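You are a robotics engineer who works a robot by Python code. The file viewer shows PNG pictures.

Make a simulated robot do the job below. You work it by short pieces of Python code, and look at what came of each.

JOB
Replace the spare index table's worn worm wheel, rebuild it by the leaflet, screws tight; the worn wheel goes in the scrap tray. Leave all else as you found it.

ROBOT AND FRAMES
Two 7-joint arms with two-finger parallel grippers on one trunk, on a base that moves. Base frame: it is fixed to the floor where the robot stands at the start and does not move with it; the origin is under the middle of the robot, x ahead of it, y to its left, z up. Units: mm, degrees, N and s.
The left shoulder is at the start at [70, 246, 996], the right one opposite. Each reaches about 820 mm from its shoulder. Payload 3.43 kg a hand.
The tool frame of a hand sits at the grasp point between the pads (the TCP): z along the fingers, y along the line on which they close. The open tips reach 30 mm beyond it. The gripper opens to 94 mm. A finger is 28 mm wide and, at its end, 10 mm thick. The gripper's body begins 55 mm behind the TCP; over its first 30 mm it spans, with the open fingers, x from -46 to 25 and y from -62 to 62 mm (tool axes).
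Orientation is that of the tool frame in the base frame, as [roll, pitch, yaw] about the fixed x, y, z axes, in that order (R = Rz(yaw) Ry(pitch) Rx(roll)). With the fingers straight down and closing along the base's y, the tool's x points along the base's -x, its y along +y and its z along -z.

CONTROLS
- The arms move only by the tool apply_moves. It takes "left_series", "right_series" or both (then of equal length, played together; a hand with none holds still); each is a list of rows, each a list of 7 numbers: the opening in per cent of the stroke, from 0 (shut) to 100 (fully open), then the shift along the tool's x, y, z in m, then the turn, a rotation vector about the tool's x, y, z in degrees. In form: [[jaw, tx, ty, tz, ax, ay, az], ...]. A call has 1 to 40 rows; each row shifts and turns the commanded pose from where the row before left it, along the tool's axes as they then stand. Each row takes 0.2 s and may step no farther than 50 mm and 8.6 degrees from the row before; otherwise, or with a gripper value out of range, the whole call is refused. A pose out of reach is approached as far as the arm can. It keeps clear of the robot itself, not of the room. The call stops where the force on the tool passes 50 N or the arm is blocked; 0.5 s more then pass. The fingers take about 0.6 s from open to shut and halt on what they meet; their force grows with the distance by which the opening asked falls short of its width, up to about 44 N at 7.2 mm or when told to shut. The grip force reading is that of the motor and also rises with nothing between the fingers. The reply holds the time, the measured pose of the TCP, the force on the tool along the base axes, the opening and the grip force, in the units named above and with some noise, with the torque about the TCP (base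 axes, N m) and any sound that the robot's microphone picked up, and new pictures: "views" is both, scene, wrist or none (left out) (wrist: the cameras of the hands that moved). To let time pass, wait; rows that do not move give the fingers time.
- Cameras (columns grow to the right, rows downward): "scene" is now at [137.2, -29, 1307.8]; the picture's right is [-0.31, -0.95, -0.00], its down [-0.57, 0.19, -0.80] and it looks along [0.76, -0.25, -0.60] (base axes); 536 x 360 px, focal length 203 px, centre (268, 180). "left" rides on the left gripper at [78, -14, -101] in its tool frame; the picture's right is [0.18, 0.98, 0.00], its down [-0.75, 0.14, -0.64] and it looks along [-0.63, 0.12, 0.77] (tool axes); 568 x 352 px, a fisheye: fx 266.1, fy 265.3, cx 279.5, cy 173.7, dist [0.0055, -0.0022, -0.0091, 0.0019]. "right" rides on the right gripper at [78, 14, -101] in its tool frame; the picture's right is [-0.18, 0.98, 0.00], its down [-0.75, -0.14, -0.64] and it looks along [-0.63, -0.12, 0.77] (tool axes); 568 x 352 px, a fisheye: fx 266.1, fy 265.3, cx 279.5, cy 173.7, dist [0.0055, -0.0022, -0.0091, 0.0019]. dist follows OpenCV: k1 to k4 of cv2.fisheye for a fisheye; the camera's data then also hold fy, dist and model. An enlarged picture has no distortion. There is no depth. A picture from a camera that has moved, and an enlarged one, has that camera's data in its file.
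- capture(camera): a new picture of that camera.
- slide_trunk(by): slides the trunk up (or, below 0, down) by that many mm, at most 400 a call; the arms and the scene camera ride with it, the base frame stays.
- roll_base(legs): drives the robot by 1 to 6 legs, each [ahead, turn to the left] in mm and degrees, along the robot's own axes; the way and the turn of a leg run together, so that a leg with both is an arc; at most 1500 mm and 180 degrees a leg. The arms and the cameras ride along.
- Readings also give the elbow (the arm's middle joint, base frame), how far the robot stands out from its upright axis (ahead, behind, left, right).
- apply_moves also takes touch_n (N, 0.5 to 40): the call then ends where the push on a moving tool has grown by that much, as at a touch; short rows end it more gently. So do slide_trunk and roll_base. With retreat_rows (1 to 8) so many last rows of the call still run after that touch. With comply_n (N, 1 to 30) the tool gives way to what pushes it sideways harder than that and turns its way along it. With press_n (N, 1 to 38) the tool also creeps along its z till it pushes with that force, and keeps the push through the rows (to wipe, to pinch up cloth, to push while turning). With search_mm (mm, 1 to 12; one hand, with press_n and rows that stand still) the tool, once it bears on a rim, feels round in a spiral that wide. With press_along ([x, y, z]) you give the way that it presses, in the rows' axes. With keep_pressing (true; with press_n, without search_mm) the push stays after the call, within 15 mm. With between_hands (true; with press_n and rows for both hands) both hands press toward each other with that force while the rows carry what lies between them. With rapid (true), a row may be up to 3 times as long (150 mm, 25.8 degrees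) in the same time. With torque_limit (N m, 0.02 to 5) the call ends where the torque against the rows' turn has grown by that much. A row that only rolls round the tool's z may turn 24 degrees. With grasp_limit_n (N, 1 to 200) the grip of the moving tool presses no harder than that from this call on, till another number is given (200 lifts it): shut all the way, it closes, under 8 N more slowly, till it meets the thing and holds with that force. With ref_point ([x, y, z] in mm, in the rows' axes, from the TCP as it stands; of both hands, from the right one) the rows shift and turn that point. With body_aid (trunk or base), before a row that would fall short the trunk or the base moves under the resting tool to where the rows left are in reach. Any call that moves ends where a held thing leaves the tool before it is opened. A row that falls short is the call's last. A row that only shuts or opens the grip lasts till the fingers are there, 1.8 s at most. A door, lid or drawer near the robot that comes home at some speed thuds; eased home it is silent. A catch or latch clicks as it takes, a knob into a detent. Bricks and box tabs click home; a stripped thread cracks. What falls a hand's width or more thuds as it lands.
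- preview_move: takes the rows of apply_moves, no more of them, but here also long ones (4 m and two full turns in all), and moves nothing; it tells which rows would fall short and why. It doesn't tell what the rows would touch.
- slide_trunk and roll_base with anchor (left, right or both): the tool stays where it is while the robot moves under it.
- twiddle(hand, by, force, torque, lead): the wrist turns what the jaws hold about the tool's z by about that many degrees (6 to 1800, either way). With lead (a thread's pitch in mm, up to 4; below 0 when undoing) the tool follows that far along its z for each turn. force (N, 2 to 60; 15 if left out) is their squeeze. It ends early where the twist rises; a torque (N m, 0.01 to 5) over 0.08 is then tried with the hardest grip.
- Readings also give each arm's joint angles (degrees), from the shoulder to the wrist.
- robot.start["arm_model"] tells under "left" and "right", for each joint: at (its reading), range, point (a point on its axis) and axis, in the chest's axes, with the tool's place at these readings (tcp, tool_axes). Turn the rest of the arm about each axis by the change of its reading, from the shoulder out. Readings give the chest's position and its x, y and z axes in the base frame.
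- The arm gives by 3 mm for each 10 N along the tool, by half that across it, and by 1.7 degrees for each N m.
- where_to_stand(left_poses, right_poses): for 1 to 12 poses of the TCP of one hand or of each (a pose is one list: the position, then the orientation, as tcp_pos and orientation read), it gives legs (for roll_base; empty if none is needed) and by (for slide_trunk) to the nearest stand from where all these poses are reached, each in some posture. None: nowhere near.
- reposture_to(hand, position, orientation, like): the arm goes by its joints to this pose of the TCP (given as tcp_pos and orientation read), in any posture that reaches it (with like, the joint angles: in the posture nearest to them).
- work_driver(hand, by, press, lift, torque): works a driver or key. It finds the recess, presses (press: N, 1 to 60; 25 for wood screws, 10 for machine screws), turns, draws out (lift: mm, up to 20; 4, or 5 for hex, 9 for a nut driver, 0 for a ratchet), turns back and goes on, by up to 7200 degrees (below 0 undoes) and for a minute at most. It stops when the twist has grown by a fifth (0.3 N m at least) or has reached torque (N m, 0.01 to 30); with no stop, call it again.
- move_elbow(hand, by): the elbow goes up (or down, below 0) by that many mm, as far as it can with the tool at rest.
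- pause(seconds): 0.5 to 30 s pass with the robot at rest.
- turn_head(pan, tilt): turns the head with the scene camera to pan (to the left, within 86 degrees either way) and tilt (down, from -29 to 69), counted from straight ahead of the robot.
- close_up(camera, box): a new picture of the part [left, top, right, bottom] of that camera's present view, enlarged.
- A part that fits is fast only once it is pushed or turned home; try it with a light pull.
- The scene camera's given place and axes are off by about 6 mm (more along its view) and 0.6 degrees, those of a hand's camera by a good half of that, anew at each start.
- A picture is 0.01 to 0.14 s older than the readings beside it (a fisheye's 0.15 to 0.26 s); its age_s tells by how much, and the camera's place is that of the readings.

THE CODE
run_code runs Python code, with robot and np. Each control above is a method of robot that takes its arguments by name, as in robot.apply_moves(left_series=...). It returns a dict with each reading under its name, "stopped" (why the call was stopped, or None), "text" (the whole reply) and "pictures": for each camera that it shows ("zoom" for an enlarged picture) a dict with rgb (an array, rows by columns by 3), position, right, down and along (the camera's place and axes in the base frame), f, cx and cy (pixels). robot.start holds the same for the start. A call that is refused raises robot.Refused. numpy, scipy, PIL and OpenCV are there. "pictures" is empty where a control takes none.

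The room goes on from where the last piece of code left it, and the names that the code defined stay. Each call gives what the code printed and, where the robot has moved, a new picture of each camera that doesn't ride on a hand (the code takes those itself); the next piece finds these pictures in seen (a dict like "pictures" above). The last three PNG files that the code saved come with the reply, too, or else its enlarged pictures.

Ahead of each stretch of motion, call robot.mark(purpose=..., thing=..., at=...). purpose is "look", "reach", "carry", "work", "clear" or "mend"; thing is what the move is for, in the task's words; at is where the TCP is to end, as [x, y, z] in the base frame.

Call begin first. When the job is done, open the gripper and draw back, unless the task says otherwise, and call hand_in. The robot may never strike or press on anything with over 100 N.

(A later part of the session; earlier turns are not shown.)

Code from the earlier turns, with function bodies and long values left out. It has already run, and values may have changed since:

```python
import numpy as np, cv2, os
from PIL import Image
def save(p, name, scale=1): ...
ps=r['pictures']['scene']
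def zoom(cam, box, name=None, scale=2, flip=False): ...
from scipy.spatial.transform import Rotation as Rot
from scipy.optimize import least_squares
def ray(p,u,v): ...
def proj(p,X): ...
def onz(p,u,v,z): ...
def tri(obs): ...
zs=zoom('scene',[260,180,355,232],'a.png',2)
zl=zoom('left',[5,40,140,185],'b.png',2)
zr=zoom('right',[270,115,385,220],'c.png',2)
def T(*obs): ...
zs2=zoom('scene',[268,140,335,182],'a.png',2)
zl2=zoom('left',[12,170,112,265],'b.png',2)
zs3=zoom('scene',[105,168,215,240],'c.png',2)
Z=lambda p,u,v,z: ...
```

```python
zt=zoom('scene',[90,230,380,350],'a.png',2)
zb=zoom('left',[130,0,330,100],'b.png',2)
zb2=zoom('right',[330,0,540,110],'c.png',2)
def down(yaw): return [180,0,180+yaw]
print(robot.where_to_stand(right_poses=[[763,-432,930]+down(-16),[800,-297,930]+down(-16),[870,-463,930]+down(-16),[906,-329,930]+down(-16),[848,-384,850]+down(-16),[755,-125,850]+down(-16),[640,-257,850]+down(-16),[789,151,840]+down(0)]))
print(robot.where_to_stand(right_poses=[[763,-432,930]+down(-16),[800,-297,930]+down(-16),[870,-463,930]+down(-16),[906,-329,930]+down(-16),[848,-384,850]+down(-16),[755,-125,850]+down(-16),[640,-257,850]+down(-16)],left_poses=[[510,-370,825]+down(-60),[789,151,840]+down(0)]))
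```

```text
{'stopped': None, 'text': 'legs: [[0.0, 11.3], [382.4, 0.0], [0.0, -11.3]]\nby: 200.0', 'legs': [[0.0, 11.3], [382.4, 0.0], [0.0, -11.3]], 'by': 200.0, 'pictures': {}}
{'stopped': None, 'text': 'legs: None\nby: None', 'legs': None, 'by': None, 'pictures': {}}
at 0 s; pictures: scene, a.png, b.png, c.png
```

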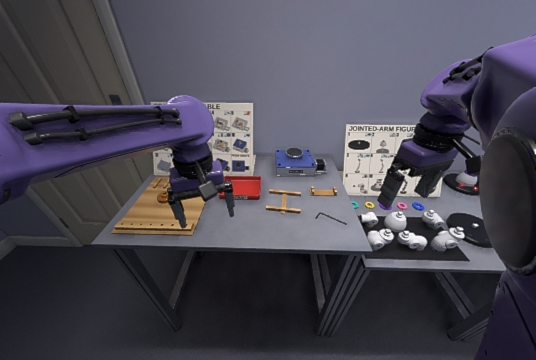

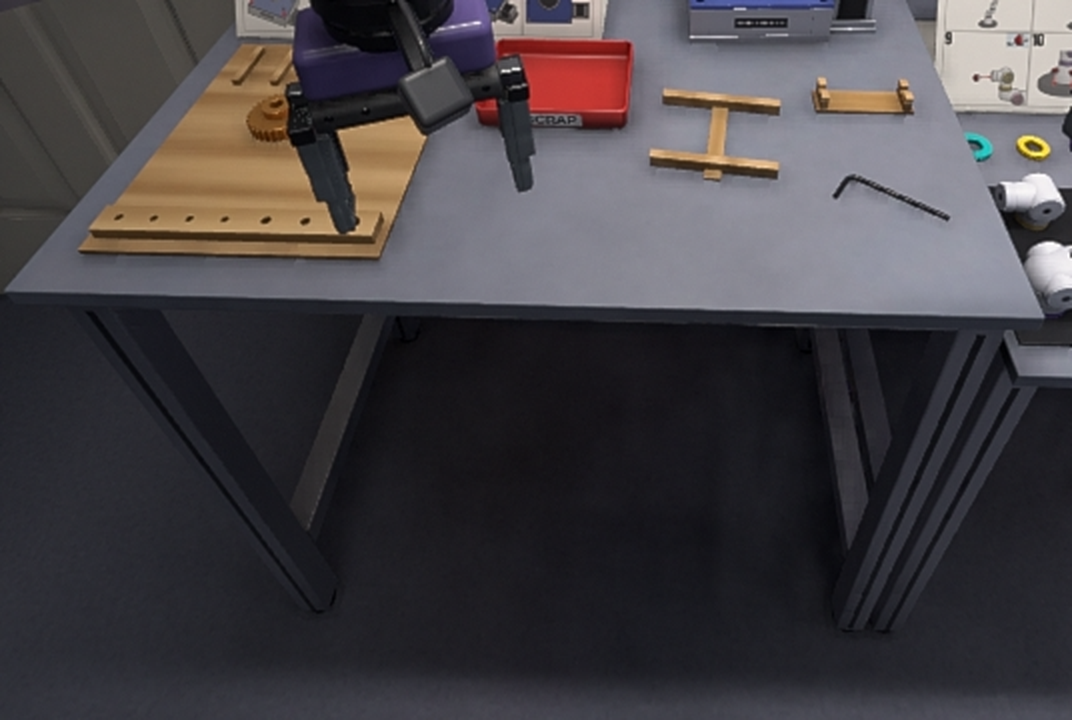

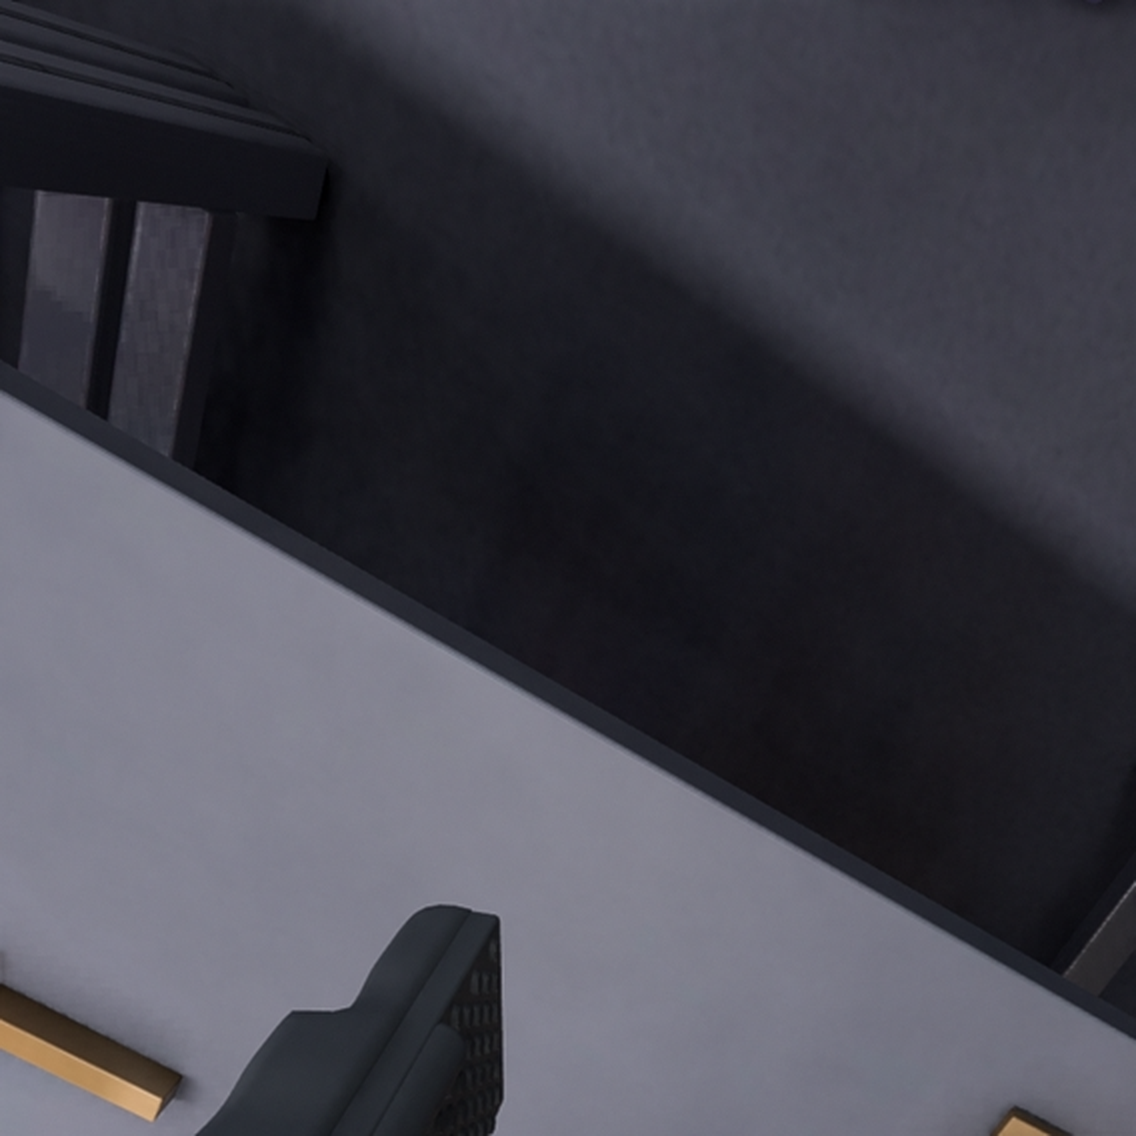

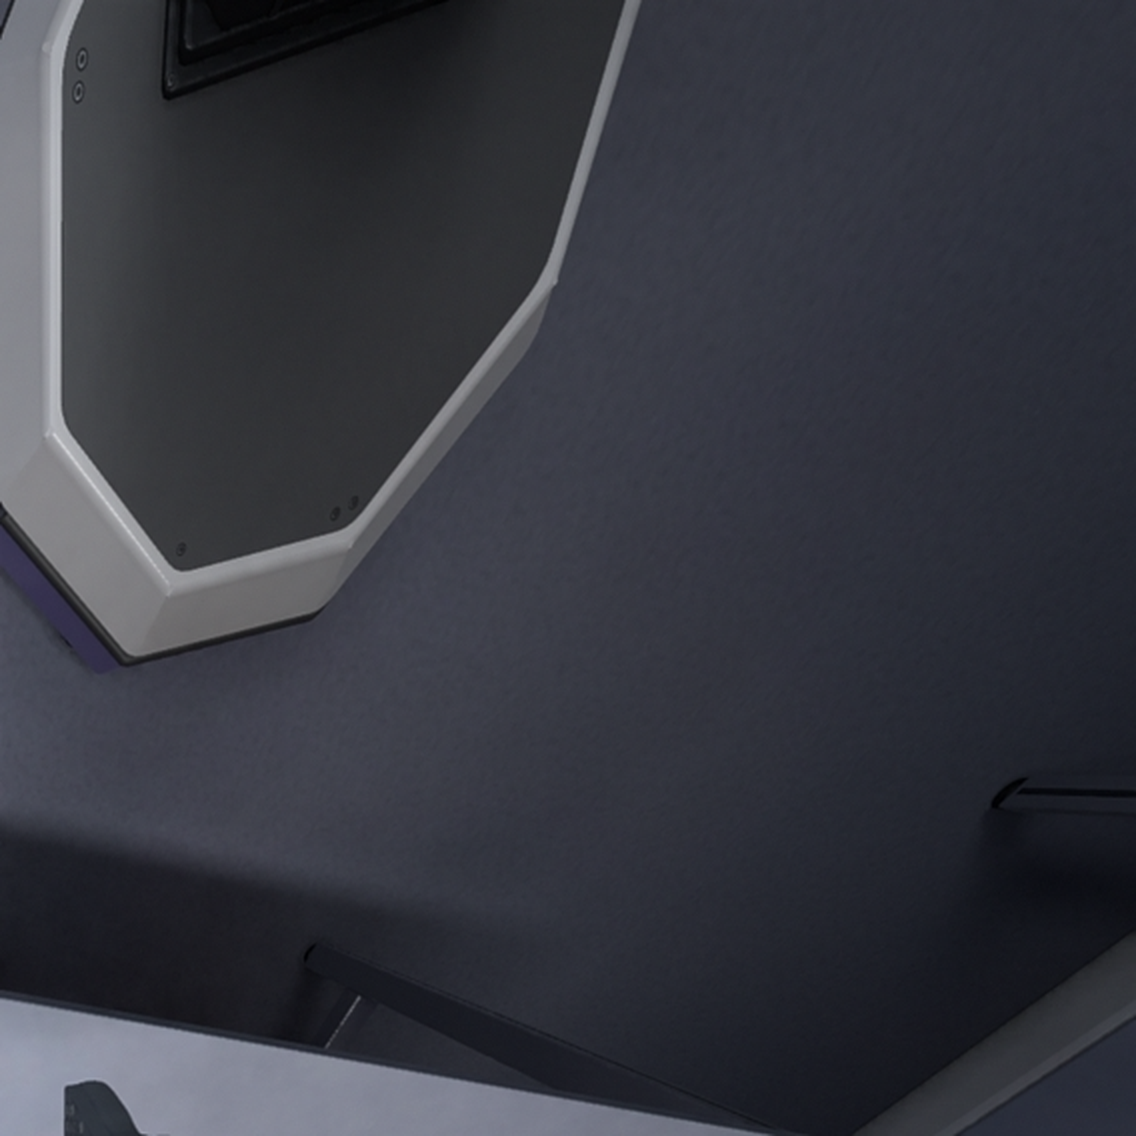

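```python
a=np.radians(-20); U=np.array([np.cos(a),np.sin(a),0]); V=np.array([-np.sin(a),np.cos(a),0])
uv=lambda X: np.array([X@U,X@V,X[2]])
print('edge',[uv(Z(zt,u,v,795)) for u,v in [(6,292),(1043,318)]])
print('legs',[uv(Z(zt,u,v,0)) for u,v in [(310,612),(332,610),(337,590),(833,605),(838,628),(862,630)]])
for z in (200,250,300,350):
    print(z,[Z(zb2,u,v,z) for u,v in [(52,432),(172,592),(349,547),(552,282)]],Z(zl,1062,398,z),Z(zl,936,120,z))
    print('   low',[Z(zb2,u,v,z-80) for u,v in [(0,512),(128,662),(318,613)]])
    print('   col',Z(zb2,168,97,z))
zb3=zoom('right',[400,0,568,60],'a.png',2)
zb4=zoom('left',[0,0,200,40],'b.png',2)
```

```text
edge [array([488.66, 551.86, 795.  ]), array([ 489.34, -268.28,  795.  ])]
legs [array([509.17, 538.49,   0.  ]), array([512.54, 507.34,   0.  ]), array([537.44, 509.3 ,   0.  ]), array([ 540.41, -225.26,    0.  ]), array([ 512.62, -228.09,    0.  ]), array([ 511.26, -262.14,    0.  ])]
200 [array([  79.3 , -196.62,  200.  ]), array([208.23, -69.97, 200.  ]), array([209.52, 107.5 , 200.  ]), array([ 79.97, 234.56, 200.  ])] [203.04 -93.62 200.  ] [  77.38 -221.81  200.  ]
   low [array([ 104.72, -235.97,  120.  ]), array([251.66, -87.9 , 120.  ]), array([250.81, 130.75, 120.  ])]
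   col [ -64.9  -106.02  200.  ]
250 [array([  90.45, -207.44,  250.  ]), array([212.49, -87.56, 250.  ]), array([213.71,  80.45, 250.  ]), array([ 91.08, 200.72, 250.  ])] [214.76 -89.09 250.  ] [  96.16 -210.09  250.  ]
   low [array([ 113.74, -244.  ,  170.  ]), array([ 253.45, -103.22,  170.  ]), array([252.65, 104.68, 170.  ])]
   col [ -46.06 -121.68  250.  ]
300 [array([ 101.6 , -218.26,  300.  ]), array([ 216.76, -105.14,  300.  ]), array([217.91,  53.39, 300.  ]), array([102.19, 166.88, 300.  ])] [226.49 -84.56 300.  ] [ 114.94 -198.36  300.  ]
   low [array([ 122.76, -252.03,  220.  ]), array([ 255.24, -118.53,  220.  ]), array([254.48,  78.61, 220.  ])]
   col [ -27.21 -137.33  300.  ]
350 [array([ 112.74, -229.08,  350.  ]), array([ 221.02, -122.72,  350.  ]), array([222.1 ,  26.34, 350.  ]), array([113.3 , 133.04, 350.  ])] [238.21 -80.03 350.  ] [ 133.72 -186.63  350.  ]
   low [array([ 131.78, -260.07,  270.  ]), array([ 257.04, -133.85,  270.  ]), array([256.32,  52.54, 270.  ])]
   col [  -8.37 -152.99  350.  ]
at 0 s; pictures: a.png, b.png
```

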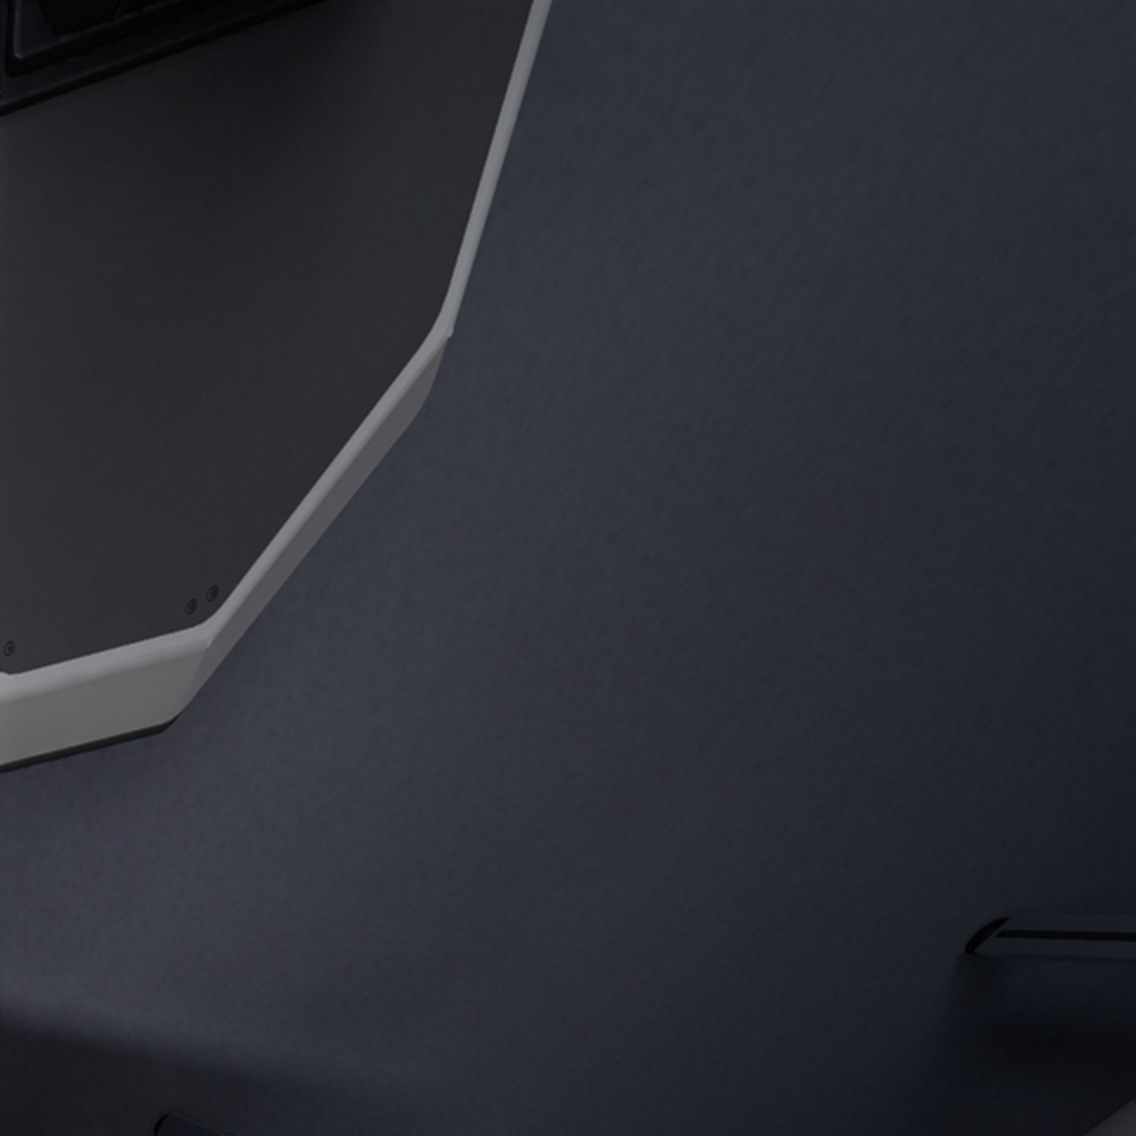

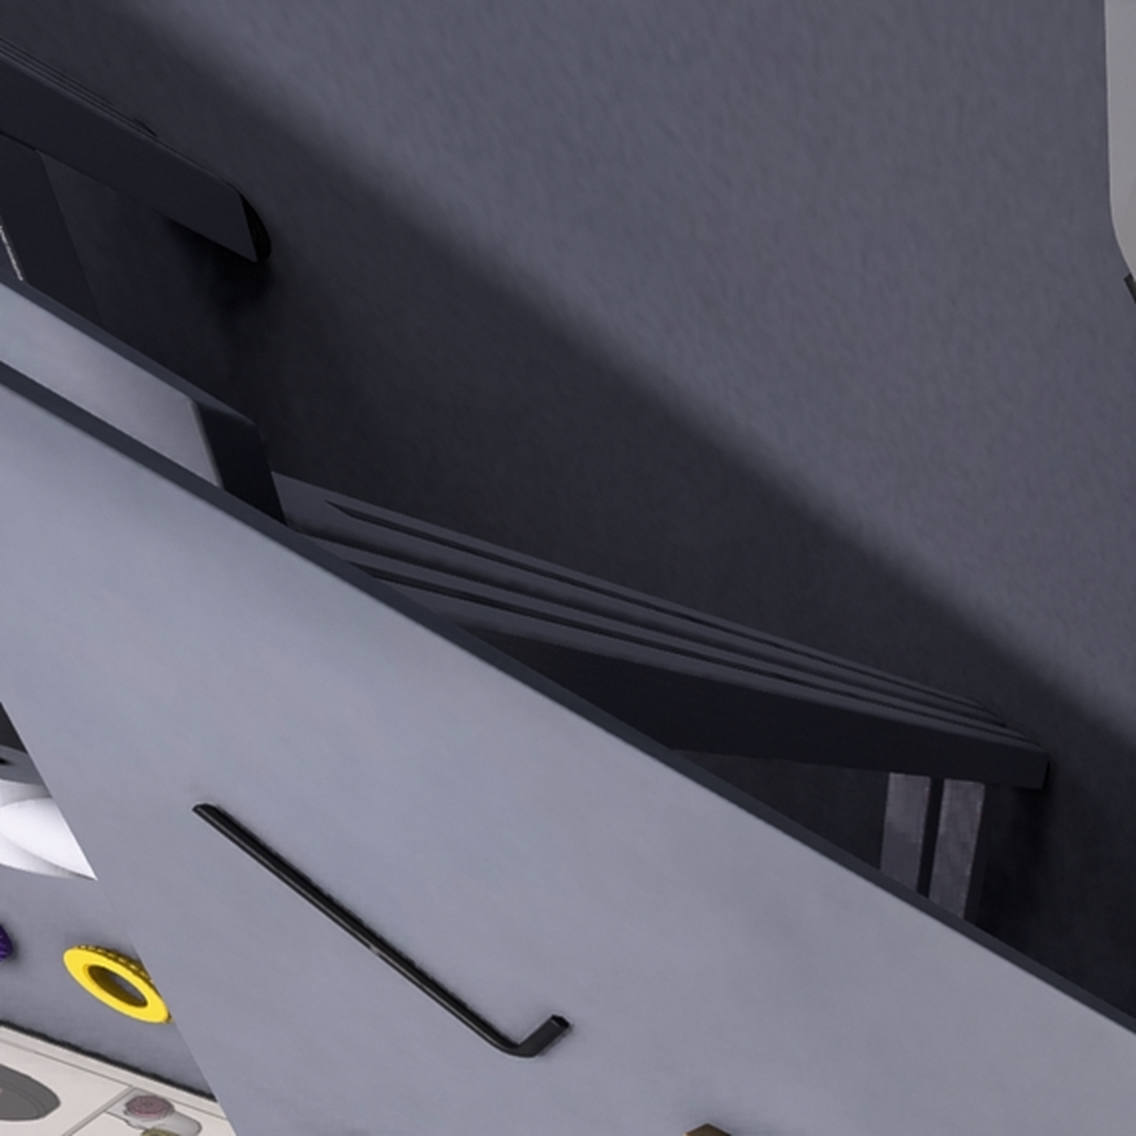

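```python
print([uv(Z(ps,u,v,0)) for u,v in [(35,490),(160,492),(0,515)]])
zw=zoom('scene',[0,200,110,290],'a.png',2)
zw2=zoom('scene',[240,130,360,200],'b.png',2)
zw3=zoom('left',[400,90,568,300],'c.png',2)
```

```text
[array([1007.64, 1929.1 ,    0.  ]), array([1013.01, 1452.8 ,    0.  ]), array([ 903.39, 1948.24,    0.  ])]
at 0 s; pictures: a.png, b.png, c.png
```

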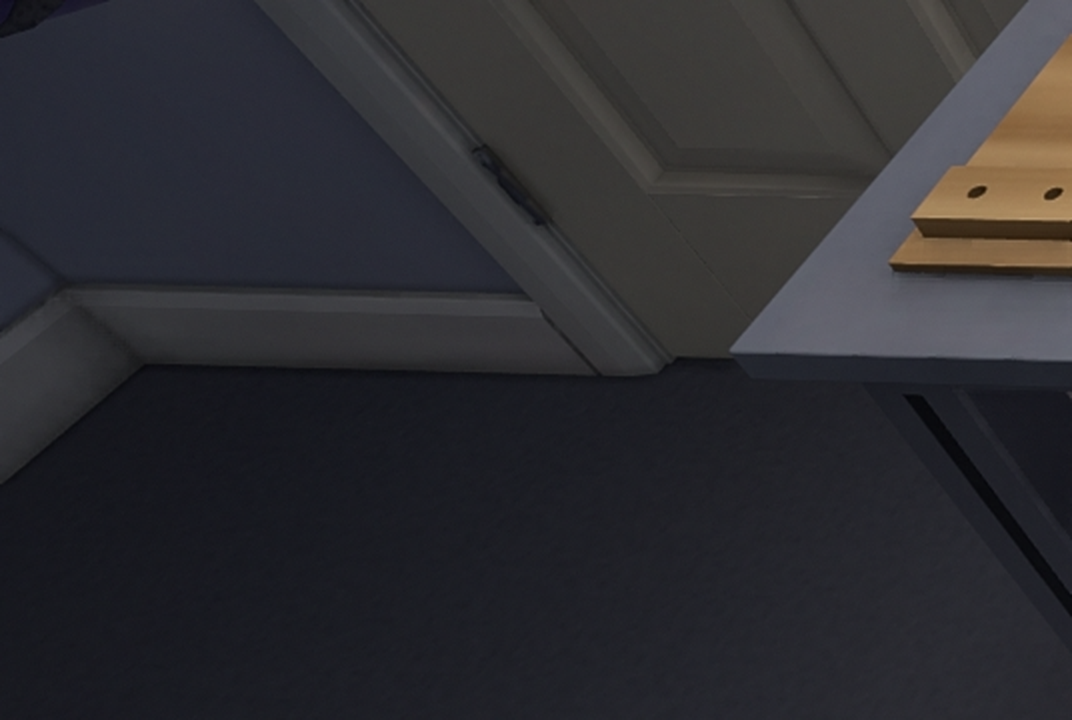

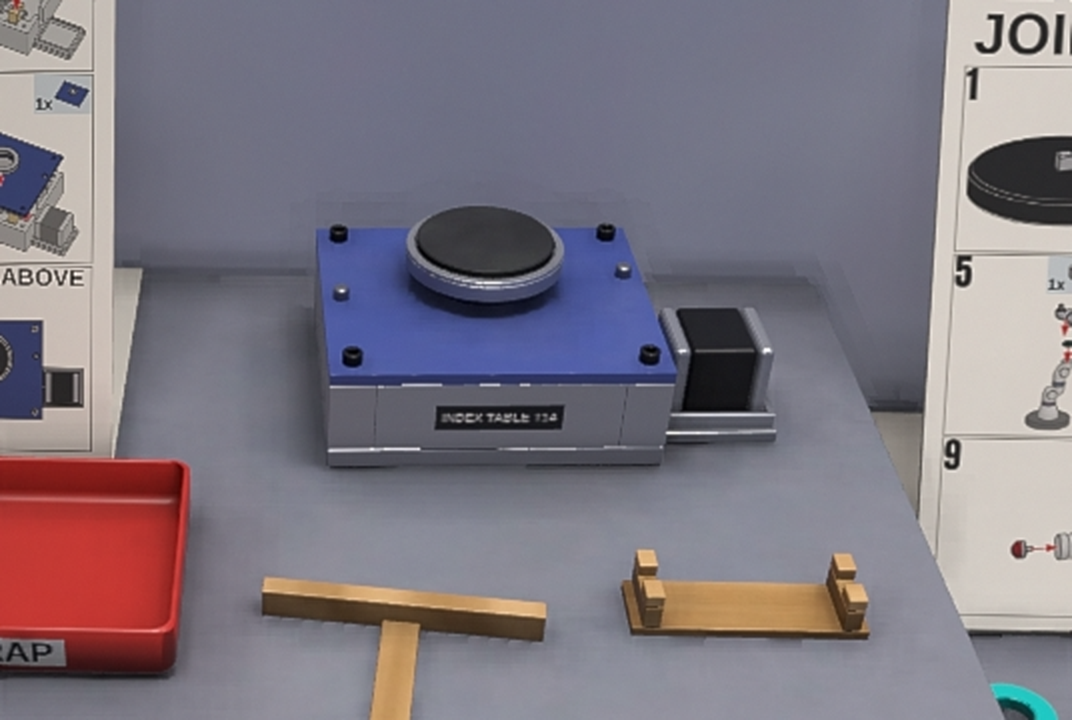

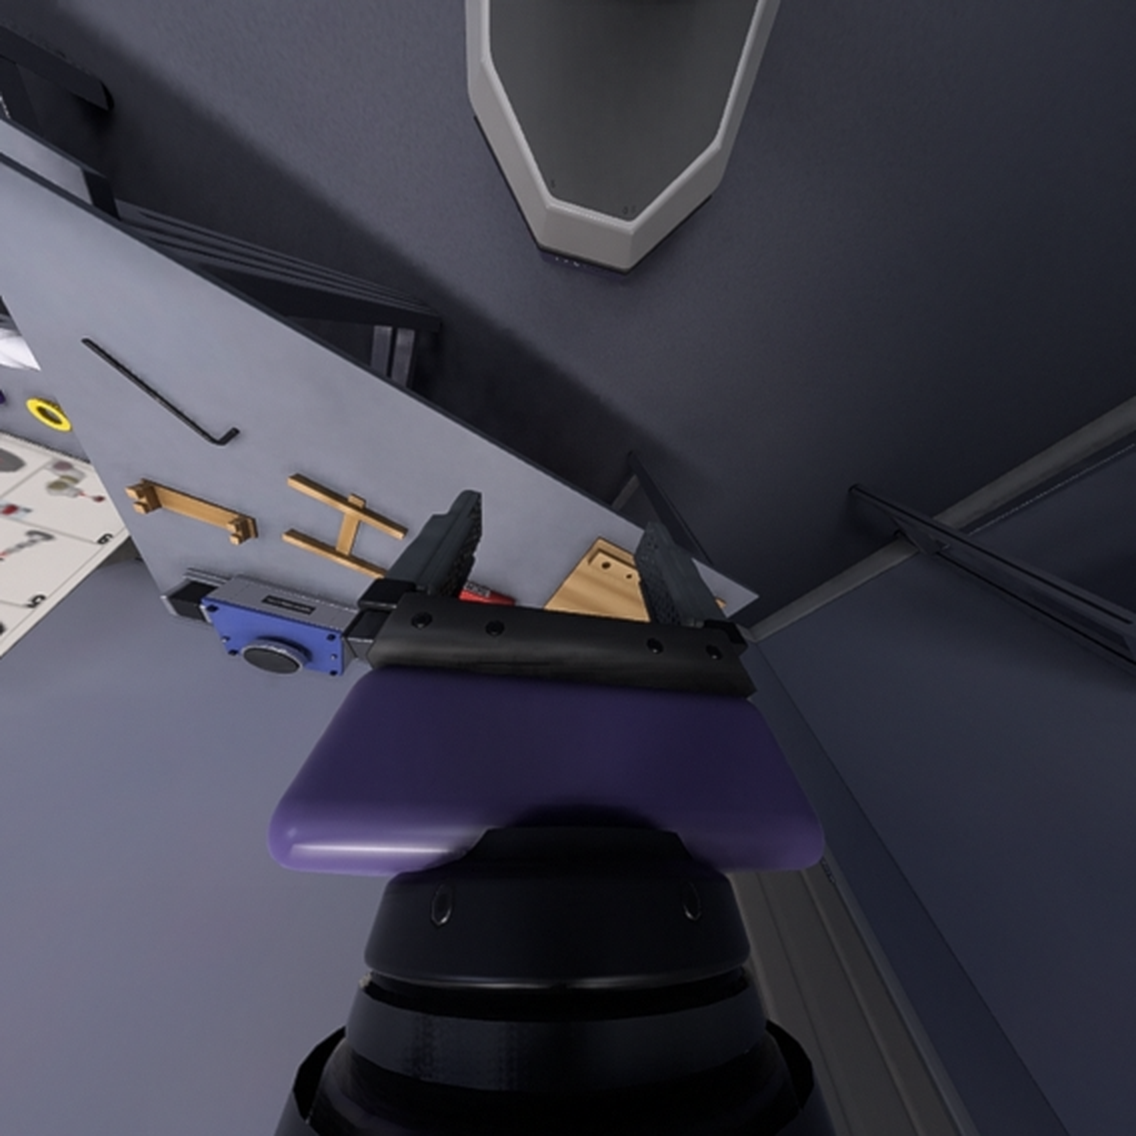

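```python
print('skirting',[uv(Z(zw,u,v,0)) for u,v in [(145,365),(595,375),(700,358)]])
print('back edge',[uv(Z(zw2,u,v,795)) for u,v in [(142,268),(250,275),(812,282)]])
AM=robot.start['arm_model']
def fk(side,q,full=False):
    m=AM[side]; R=np.eye(3); t=np.zeros(3); pts=[];axs=[]
    for i in range(7):
        ax=np.array(m['axis'][i]);ax=ax/np.linalg.norm(ax); p0=np.array(m['point'][i])
        pts.append(R@p0+t); axs.append(R@ax)
        Ri=Rot.from_rotvec(ax*np.radians(q[i]-m['at'][i])).as_matrix()
        t=t+R@(p0-Ri@p0); R=R@Ri
    P=R@np.array(m['tcp'])+t; RR=R@np.array(m['tool_axes']).T
    return (P,RR,pts,axs) if full else (P,RR)
def RM(o): return Rot.from_euler('xyz',o,degrees=True).as_matrix()
def RPY(R): return Rot.from_matrix(R).as_euler('xyz',degrees=True)
def Rz(d): return Rot.from_euler('z',d,degrees=True).as_matrix()
def ik(side,P,R,q0,chest=(0,0,996),head=0,w=0.02):
    Rc=Rz(head); Pc=Rc.T@(np.array(P)-np.array(chest)); Rt=Rc.T@R
    rg=np.array(AM[side]['range'],float); q0=np.clip(np.array(q0,float),rg[:,0]+2.1,rg[:,1]-2.1)
    def f(q):
        p,r=fk(side,q)
        return np.r_[p-Pc, 3*np.degrees(Rot.from_matrix(r@Rt.T).as_rotvec()), w*(q-q0)]
    s=least_squares(f,q0,bounds=(rg[:,0]+2,rg[:,1]-2))
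    return s.x, np.linalg.norm(s.fun[:6])
for s in ('left','right'):
    P,R,pts,axs=fk(s,AM[s]['at'],True); print(np.array(pts))
    best=0
    for q4 in range(2,60,4):
        q=list(AM[s]['at']);q[3]=q4; P,R,pts,axs=fk(s,q,True); print(q4,round(np.linalg.norm(pts[5]-pts[1])),end='; ')
```

```text
skirting [array([1002.63, 1918.55,    0.  ]), array([1004.52, 1488.63,    0.  ]), array([1025.5 , 1404.55,    0.  ])]
back edge [array([1029.35,  107.12,  795.  ]), array([1023.34,   46.08,  795.  ]), array([1024.85, -266.68,  795.  ])]
[[ 69.9 177.2   0.1]
 [ 69.9 246.4   0.1]
 [107.4 233.6  77.3]
 [216.3 187.8 244.7]
 [309.4 127.2 244.3]
 [488.7   1.3 183.4]
 [488.7   1.3 128.4]]
2 625; 6 626; 10 627; 14 627; 18 626; 22 624; 26 621; 30 618; 34 614; 38 609; 42 604; 46 598; 50 591; 54 583; 58 575; [[  69.9 -177.     0.1]
 [  69.9 -246.2    0.1]
 [  84.6 -216.7   80.5]
 [ 140.8 -167.8  271.3]
 [ 220.9 -244.6  276.3]
 [ 365.4 -413.9  229.6]
 [ 365.5 -413.9  174.6]]
2 625; 6 626; 10 627; 14 627; 18 626; 22 624; 26 621; 30 618; 34 614; 38 610; 42 604; 46 598; 50 591; 54 583; 58 575;
at 0 s; pictures: none, as the robot has not moved
```

```python
def fitbox():
    obs={'bl0':(139,614),'br0':(735,610),'tl':(143,451),'tr':(764,447),'tbl':(118,190),'tbr':(666,187)}
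    def model(x):
        cx,cy,yaw,W,D,H=x; R=Rz(yaw)
        L={'bl0':(-D/2,W/2,0),'br0':(-D/2,-W/2,0),'tl':(-D/2,W/2,H),'tr':(-D/2,-W/2,H),'tbl':(D/2,W/2,H),'tbr':(D/2,-W/2,H)}
        return {k:np.array([cx,cy,795])+R@np.array(v) for k,v in L.items()}
    def f(x):
        m=model(x); return np.concatenate([proj(zs2,m[k])*2-np.array(obs[k]) for k in obs])
    s=least_squares(f,[830,-380,-16,160,130,55]); print(s.x,s.fun); return s.x
bx=fitbox()
for n,a_ in [('FR',(716,405)),('FL',(183,409)),('BR',(637,187)),('BL',(158,190))]:
    X=Z(zs2,*a_,795+bx[5]+6); print(n,X,uv(X))
print(uv(Z(zs2,1012,268,795)),uv(Z(zs2,60,262,795)))
p=zoom('scene',[150,140,250,235],'a.png',2)
p=zoom('scene',[370,120,470,215],'b.png',2)
p=zoom('scene',[310,142,350,168],None); a_=p['rgb'].astype(float); a_=np.clip((a_-70)*4,0,255).astype(np.uint8); Image.fromarray(a_).resize((1072,720)).save('c.png'); pw=p
```

```text
[ 835.28 -382.12  -17.4   160.5   139.07   52.09] [-0.99  0.81  0.59 -0.74  0.15  0.77 -1.01 -0.6   0.93  0.46  0.48 -0.73]
FR [ 758.44 -430.66  853.09] [ 860.   -145.29  853.09]
FL [ 800.21 -298.3   853.09] [853.98  -6.62 853.09]
BR [ 870.37 -465.35  853.09] [ 977.04 -139.6   853.09]
BL [ 912.19 -333.29  853.09] [971.17  -1.2  853.09]
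[1035.   -270.65  795.  ] [1029.95   27.32  795.  ]
at 0 s; pictures: a.png, b.png, c.png
```

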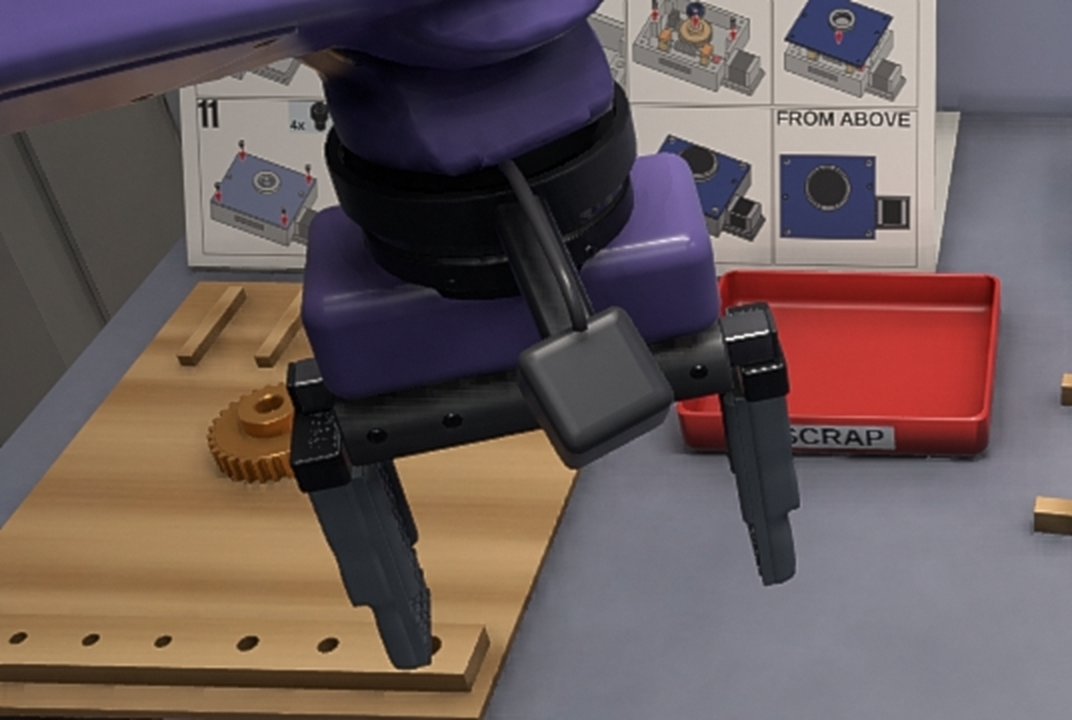

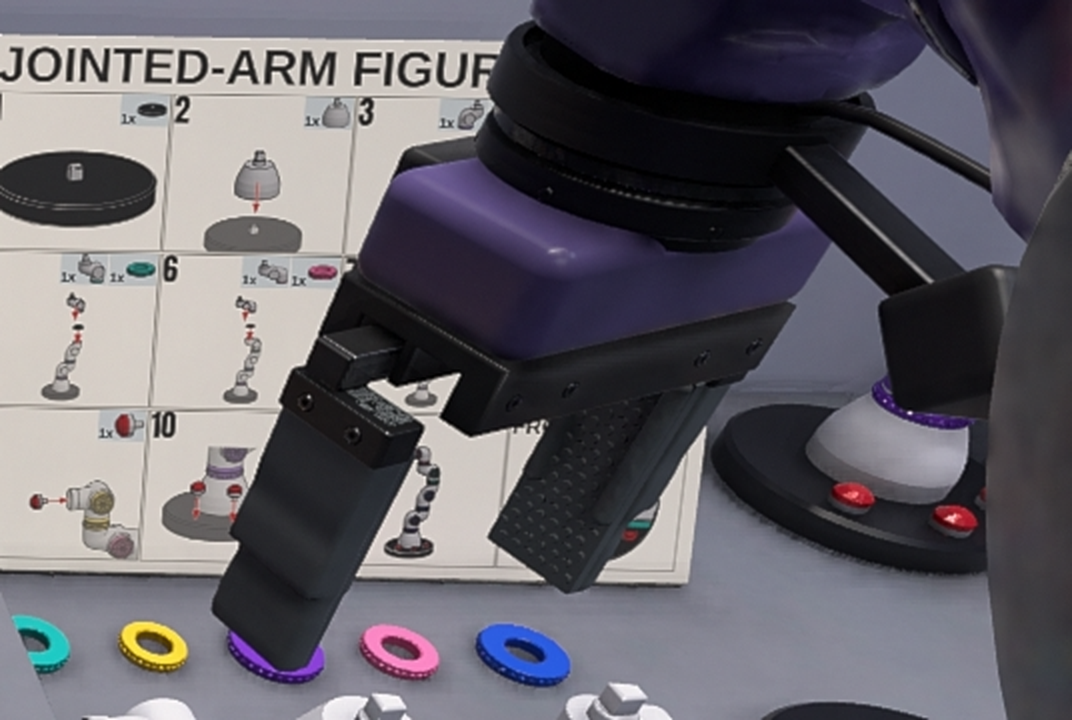

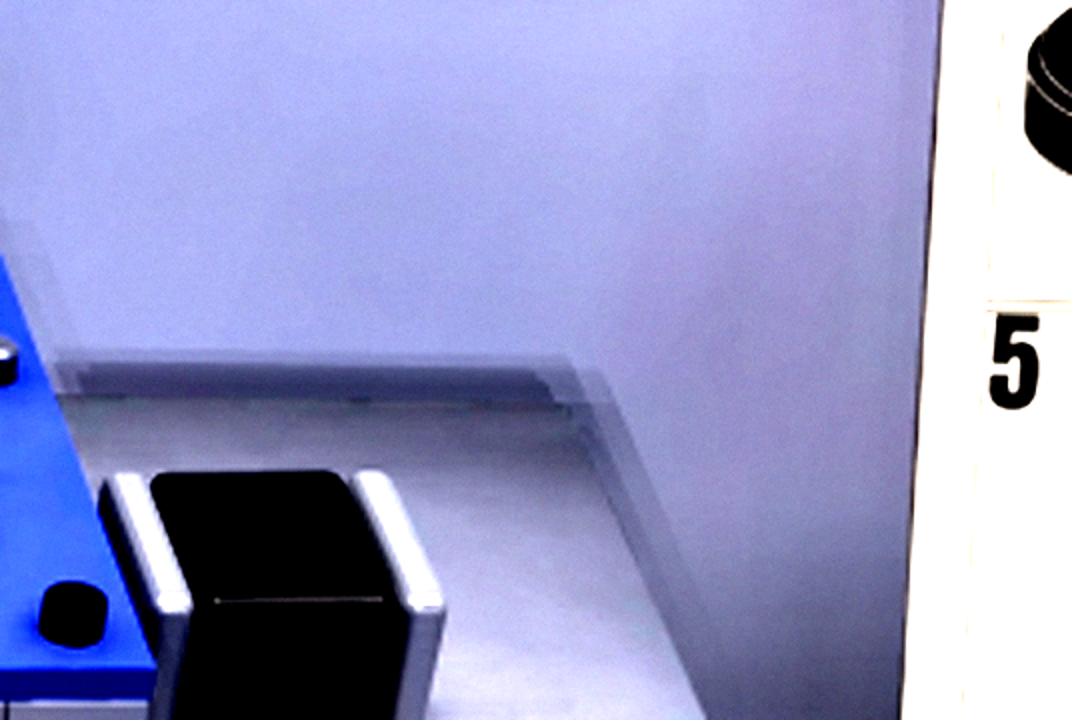

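```python
for h in (100,110,120,130,140,150,160,170,180): print(h,uv(Z(zw,65,288,h)))
print(uv(Z(pw,565,403,795)),uv(Z(pw,80,396,795)))
zc=zoom('scene',[5,215,45,255],'a.png',2)
zd=zoom('scene',[55,215,100,255],'b.png',2)
```

```text
100 [1013.1  1927.78  100.  ]
110 [1005.86 1911.98  110.  ]
120 [ 998.62 1896.18  120.  ]
130 [ 991.38 1880.38  130.  ]
140 [ 984.14 1864.59  140.  ]
150 [ 976.91 1848.79  150.  ]
160 [ 969.67 1832.99  160.  ]
170 [ 962.43 1817.19  170.  ]
180 [ 955.19 1801.39  180.  ]
[1021.57 -266.91  795.  ] [1021.48 -177.62  795.  ]
at 0 s; pictures: a.png, b.png
```

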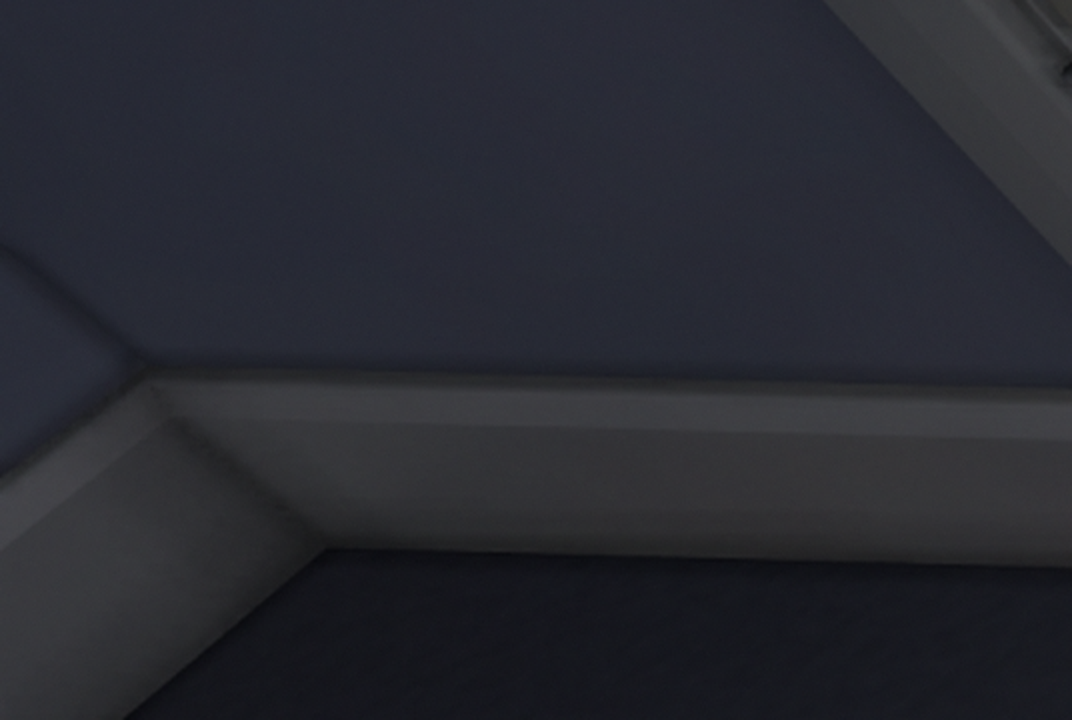

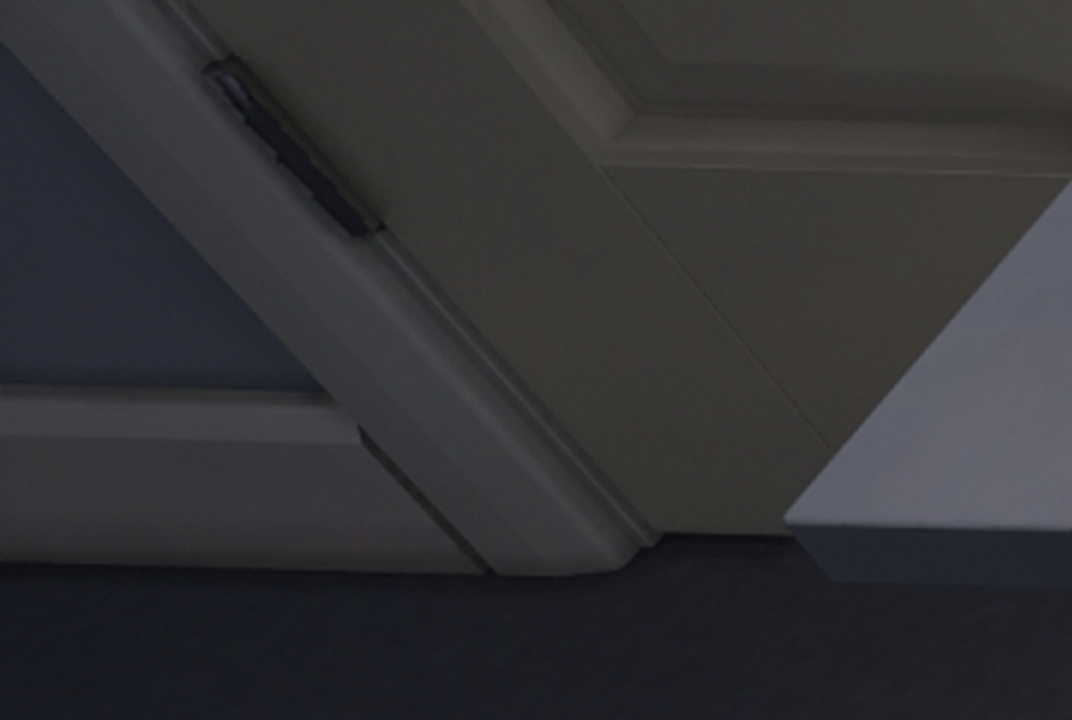

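```python
def B(u,v,z): return u*U+v*V+np.array([0,0,z])
def Rdown(yaw): return RM([180,0,180+yaw])   # yaw = direction in which the hand camera looks (base frame)
def test(cu,cv,h,cz,Lp,Rp):
    c=B(cu,cv,cz); H=h-20
    def tr(P,R):
        p=Rz(0.2)@Rz(H).T@(P-c)+np.array([-0.7,0.5,996]); return [float(x) for x in np.r_[p,RPY(Rz(H).T@R)]]
    out=[]
    for side,ps_ in (('left',Lp),('right',Rp)):
        for n,(P,R) in ps_.items():
            r=robot.where_to_stand(**{side+'_poses':[tr(P,R)]})
            out.append((side[0],n,'ok' if r['legs']==[] and not r['by'] else (r['legs'],r['by'])))
    return out
Lp={'platter':(B(930,-72,890),Rdown(-20)),'wheelin':(B(890,-72,850),Rdown(-20)),'BR':(B(937,-140,880),Rdown(-20)),'key':(B(595,-195,826),Rdown(-20-55)),'key2':(B(595,-195,826),Rdown(-20+55)),'key3':(B(595,-195,826),Rdown(-20-125)),'new':(B(690,412,845),Rdown(-20)),'H':(B(690,-23,845),Rdown(-20)),'tray':(B(752,141,850),Rdown(-20)),'rack':(B(553,400,845),Rdown(-20))}
Rp={'BL':(B(931,-1,940),Rdown(-20)),'BL0':(B(971,-1,940),Rdown(-20)),'FR':(B(820,-145,940),Rdown(-20))}
for st in [(440,80,-10,1150),(440,80,-10,1220),(410,80,-15,1180),(455,75,-15,1200)]:
    print(st,test(*st,Lp,Rp))
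```

```text
(440, 80, -10, 1150) [('l', 'platter', ([[75.0, 0.0]], 0.0)), ('l', 'wheelin', ([[75.0, 0.0]], 0.0)), ('l', 'BR', ([[0.0, -45.0], [106.1, 0.0], [0.0, 45.0]], 0.0)), ('l', 'key', ([[0.0, -90.0], [75.0, 0.0], [0.0, 90.0]], 0.0)), ('l', 'key2', ([[0.0, -90.0], [75.0, 0.0], [0.0, 90.0]], 0.0)), ('l', 'key3', ([[0.0, -90.0], [75.0, 0.0], [0.0, 90.0]], 0.0)), ('l', 'new', ([], 100.0)), ('l', 'H', 'ok'), ('l', 'tray', 'ok'), ('l', 'rack', ([], 200.0)), ('r', 'BL', ([[75.0, 0.0]], 0.0)), ('r', 'BL0', ([[0.0, 15.0]], 0.0)), ('r', 'FR', 'ok')]
(440, 80, -10, 1220) [('l', 'platter', ([[75.0, 0.0]], 0.0)), ('l', 'wheelin', ([[75.0, 0.0]], 0.0)), ('l', 'BR', ([[0.0, -45.0], [106.1, 0.0], [0.0, 45.0]], -100.0)), ('l', 'key', ([[0.0, -90.0], [75.0, 0.0], [0.0, 90.0]], 0.0)), ('l', 'key2', ([[0.0, -90.0], [75.0, 0.0], [0.0, 90.0]], 0.0)), ('l', 'key3', ([[0.0, -90.0], [75.0, 0.0], [0.0, 90.0]], 0.0)), ('l', 'new', ([], 100.0)), ('l', 'H', 'ok'), ('l', 'tray', 'ok'), ('l', 'rack', ([], 100.0)), ('r', 'BL', ([[0.0, -90.0], [-75.0, 0.0], [0.0, 90.0]], 0.0)), ('r', 'BL0', ([[75.0, 0.0]], 0.0)), ('r', 'FR', 'ok')]
(410, 80, -15, 1180) [('l', 'platter', ([[75.0, 0.0]], 0.0)), ('l', 'wheelin', ([[75.0, 0.0]], 0.0)), ('l', 'BR', ([[0.0, -45.0], [106.1, 0.0], [0.0, 45.0]], 0.0)), ('l', 'key', ([], -100.0)), ('l', 'key2', ([], -100.0)), ('l', 'key3', ([], -100.0)), ('l', 'new', ([], 100.0)), ('l', 'H', 'ok'), ('l', 'tray', 'ok'), ('l', 'rack', ([], 100.0)), ('r', 'BL', ([[0.0, -90.0], [-150.0, 0.0], [0.0, 90.0]], 0.0)), ('r', 'BL0', ([[150.0, 0.0]], 0.0)), ('r', 'FR', 'ok')]
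(455, 75, -15, 1200) [('l', 'platter', ([], -100.0)), ('l', 'wheelin', 'ok'), ('l', 'BR', ([[0.0, -45.0], [106.1, 0.0], [0.0, 45.0]], 0.0)), ('l', 'key', ([[0.0, -90.0], [75.0, 0.0], [0.0, 90.0]], 0.0)), ('l', 'key2', ([[0.0, -90.0], [75.0, 0.0], [0.0, 90.0]], 0.0)), ('l', 'key3', ([[0.0, -90.0], [75.0, 0.0], [0.0, 90.0]], 0.0)), ('l', 'new', ([], 100.0)), ('l', 'H', 'ok'), ('l', 'tray', 'ok'), ('l', 'rack', ([], 100.0)), ('r', 'BL', ([[75.0, 0.0]], 0.0)), ('r', 'BL0', ([[75.0, 0.0]], 0.0)), ('r', 'FR', 'ok')]
at 0 s; pictures: scene
```

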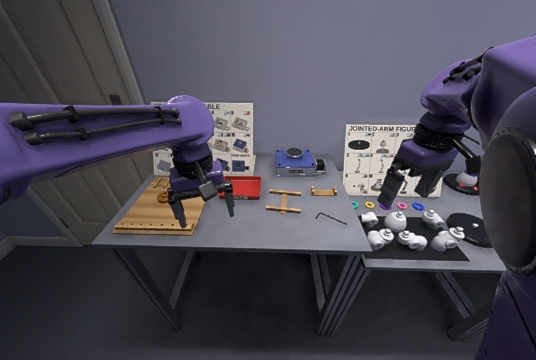

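```python
def rows_between(P0,R0,P1,R1,jaw,n):
    rows=[];rv=Rot.from_matrix(R0.T@R1).as_rotvec();Pp,Rp_=np.array(P0,float),R0
    for i in range(1,n+1):
        P=P0+(np.array(P1)-P0)*i/n; R=R0@Rot.from_rotvec(rv*i/n).as_matrix()
        rows.append([float(jaw)]+[float(x) for x in Rp_.T@(P-Pp)/1000]+[float(x) for x in np.degrees(Rot.from_matrix(Rp_.T@R).as_rotvec())]);Pp,Rp_=P,R
    return rows
S=robot.start
def test2(cu,cv,h,cz,Lp,Rp):
    c=B(cu,cv,cz); H=h-20
    for side,ps_ in (('left',Lp),('right',Rp)):
        for n,(P,R) in ps_.items():
            p=Rz(H).T@(P-c)+np.array([-0.7,0.5,996]); Rr=Rz(H).T@R
            r=robot.preview_move(**{side+'_series':rows_between(np.array(S[side+'_tcp_pos']),RM(S[side+'_orientation']),p,Rr,100,10)})
            q,e=ik(side,p,Rr,AM[side]['at'])
            print(side[0],n,p.round(),q.round(),round(e,1),'|',r['text'][:330].replace('\n',' '))
    return r
r=test2(440,80,-10,1150,Lp,Rp); print(r)
```

```text
l platter [508. -64. 736.] [122. -21.  30.  71.  -4. -60.  72.] 0.0 | every row is in reach
l wheelin [469. -71. 696.] [120. -21.  33.  78. -14. -52.  78.] 0.0 | every row is in reach
l BR [ 527. -130.  726.] [100. -21.  51.  46. -28. -81.  89.] 0.1 | every row is in reach
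l key [ 200. -243.  672.] [  45.  -21.   90.   86.  -94. -119.   98.] 20.1 | left hand would fall short: row 9, 10 (row 9: the arm would meet the robot's body; short by 12.0 mm and 1.0 degrees; no clear posture reaches the last pose from here; it does with the tool turned by [-11.0, 11.0, 0.0] degrees about the base axes; with body_aid the robot looks for a place from which the rows are in reach)
l key2 [ 200. -243.  672.] [ 90. -21.  67.  86. -57. -61. 170.] 71.8 | left hand would fall short: row 8, 9, 10 (row 8: the arm would meet the robot's body; short by 23.0 mm and 3.0 degrees; no clear posture reaches the last pose from here; it does with the tool turned by [-14.0, 6.0, 0.0] degrees about the base axes; with body_aid the robot looks for a place from which the rows are in reach)
l key3 [ 200. -243.  672.] [  45.  -21.   90.   86.  -94. -119.   28.] 20.2 | left hand would fall short: row 9, 10 (row 9: the arm would meet the robot's body; short by 13.0 mm and 3.0 degrees; no clear posture reaches the last pose from here; it does with the tool turned by [-27.0, 13.0, 0.0] degrees about the base axes; with body_aid the robot looks for a place from which the rows are in reach)
l new [188. 371. 691.] [161.  38. -42. 142. -56. -17.  23.] 40.0 | left hand would fall short: row 6, 7, 8, 9, 10 (row 6: joint 1, 4 at its end (1 is at the shoulder); short by 20.0 mm and 0.0 degrees; the last pose is in reach with the trunk moved by 100.0 mm; with body_aid the robot looks for a place from which the rows are in reach)
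l H [263. -58. 691.] [134. -21.  50. 117. -46. -34. 119.] 0.1 | every row is in reach
l tray [296. 115. 696.] [148. -17.  25. 138.   1.  -8.  43.] 0.0 | every row is in reach
l rack [ 55. 335. 691.] [ 168.   50.  -90.  142.   62.  -20. -135.] 86.5 | left hand would fall short: row 5, 6, 7, 8, 9, 10 (row 5: joint 4 at its end (1 is at the shoulder); short by 37.0 mm and 0.0 degrees; the last pose is in reach with the trunk moved by 150.0 mm; with body_aid the robot looks for a place from which the rows are in reach)
r BL [497.   6. 786.] [139. -21.  23.  86.  14. -56.  36.] 0.0 | right hand would fall short: row 1, 2, 3, 4, 5, 6, 7, 8, 9, 10 (row 1: the arm would meet the robot's body; short by 51.0 mm and 2.0 degrees; the last pose is in reach with the trunk moved by 150.0 mm; with body_aid the robot looks for a place from which the rows are in reach)
r BL0 [536.  13. 786.] [131. -21.  21.  74.  14. -63.  38.] 0.0 | right hand would fall short: row 1, 2, 3, 4, 5, 6, 7, 8, 9, 10 (row 1: the arm would meet the robot's body; short by 51.0 mm and 1.0 degrees; the last pose is in reach with the trunk moved by 150.0 mm; with body_aid the robot looks for a place from which the rows are in reach)
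r FR [ 413. -155.  786.] [158. -21.   8. 122.  39. -41.  -8.] 0.0 | right hand would fall short: row 1, 2, 3, 4, 5, 6, 7, 8, 9, 10 (row 1: the arm would meet the robot's body; short by 36.0 mm and 1.0 degrees; another posture of the arm reaches the last pose; with body_aid the robot looks for a place from which the rows are in reach)
{'stopped': None, 'text': "right hand would fall short: row 1, 2, 3, 4, 5, 6, 7, 8, 9, 10 (row 1: the arm would meet the robot's body; short by 36.0 mm and 1.0 degrees; another posture of the arm reaches the last pose; with body_aid the robot looks for a place from which the rows are in reach)", 'right hand would fall short': "row 1, 2, 3, 4, 5, 6, 7, 8, 9, 10 (row 1: the arm would meet the robot's body; short by 36.0 mm and 1.0 degrees; another posture of the arm reaches the last pose; with body_aid the robot looks for a place from which the rows are in reach)", 'pictures': {}}
at 0 s; pictures: scene
```

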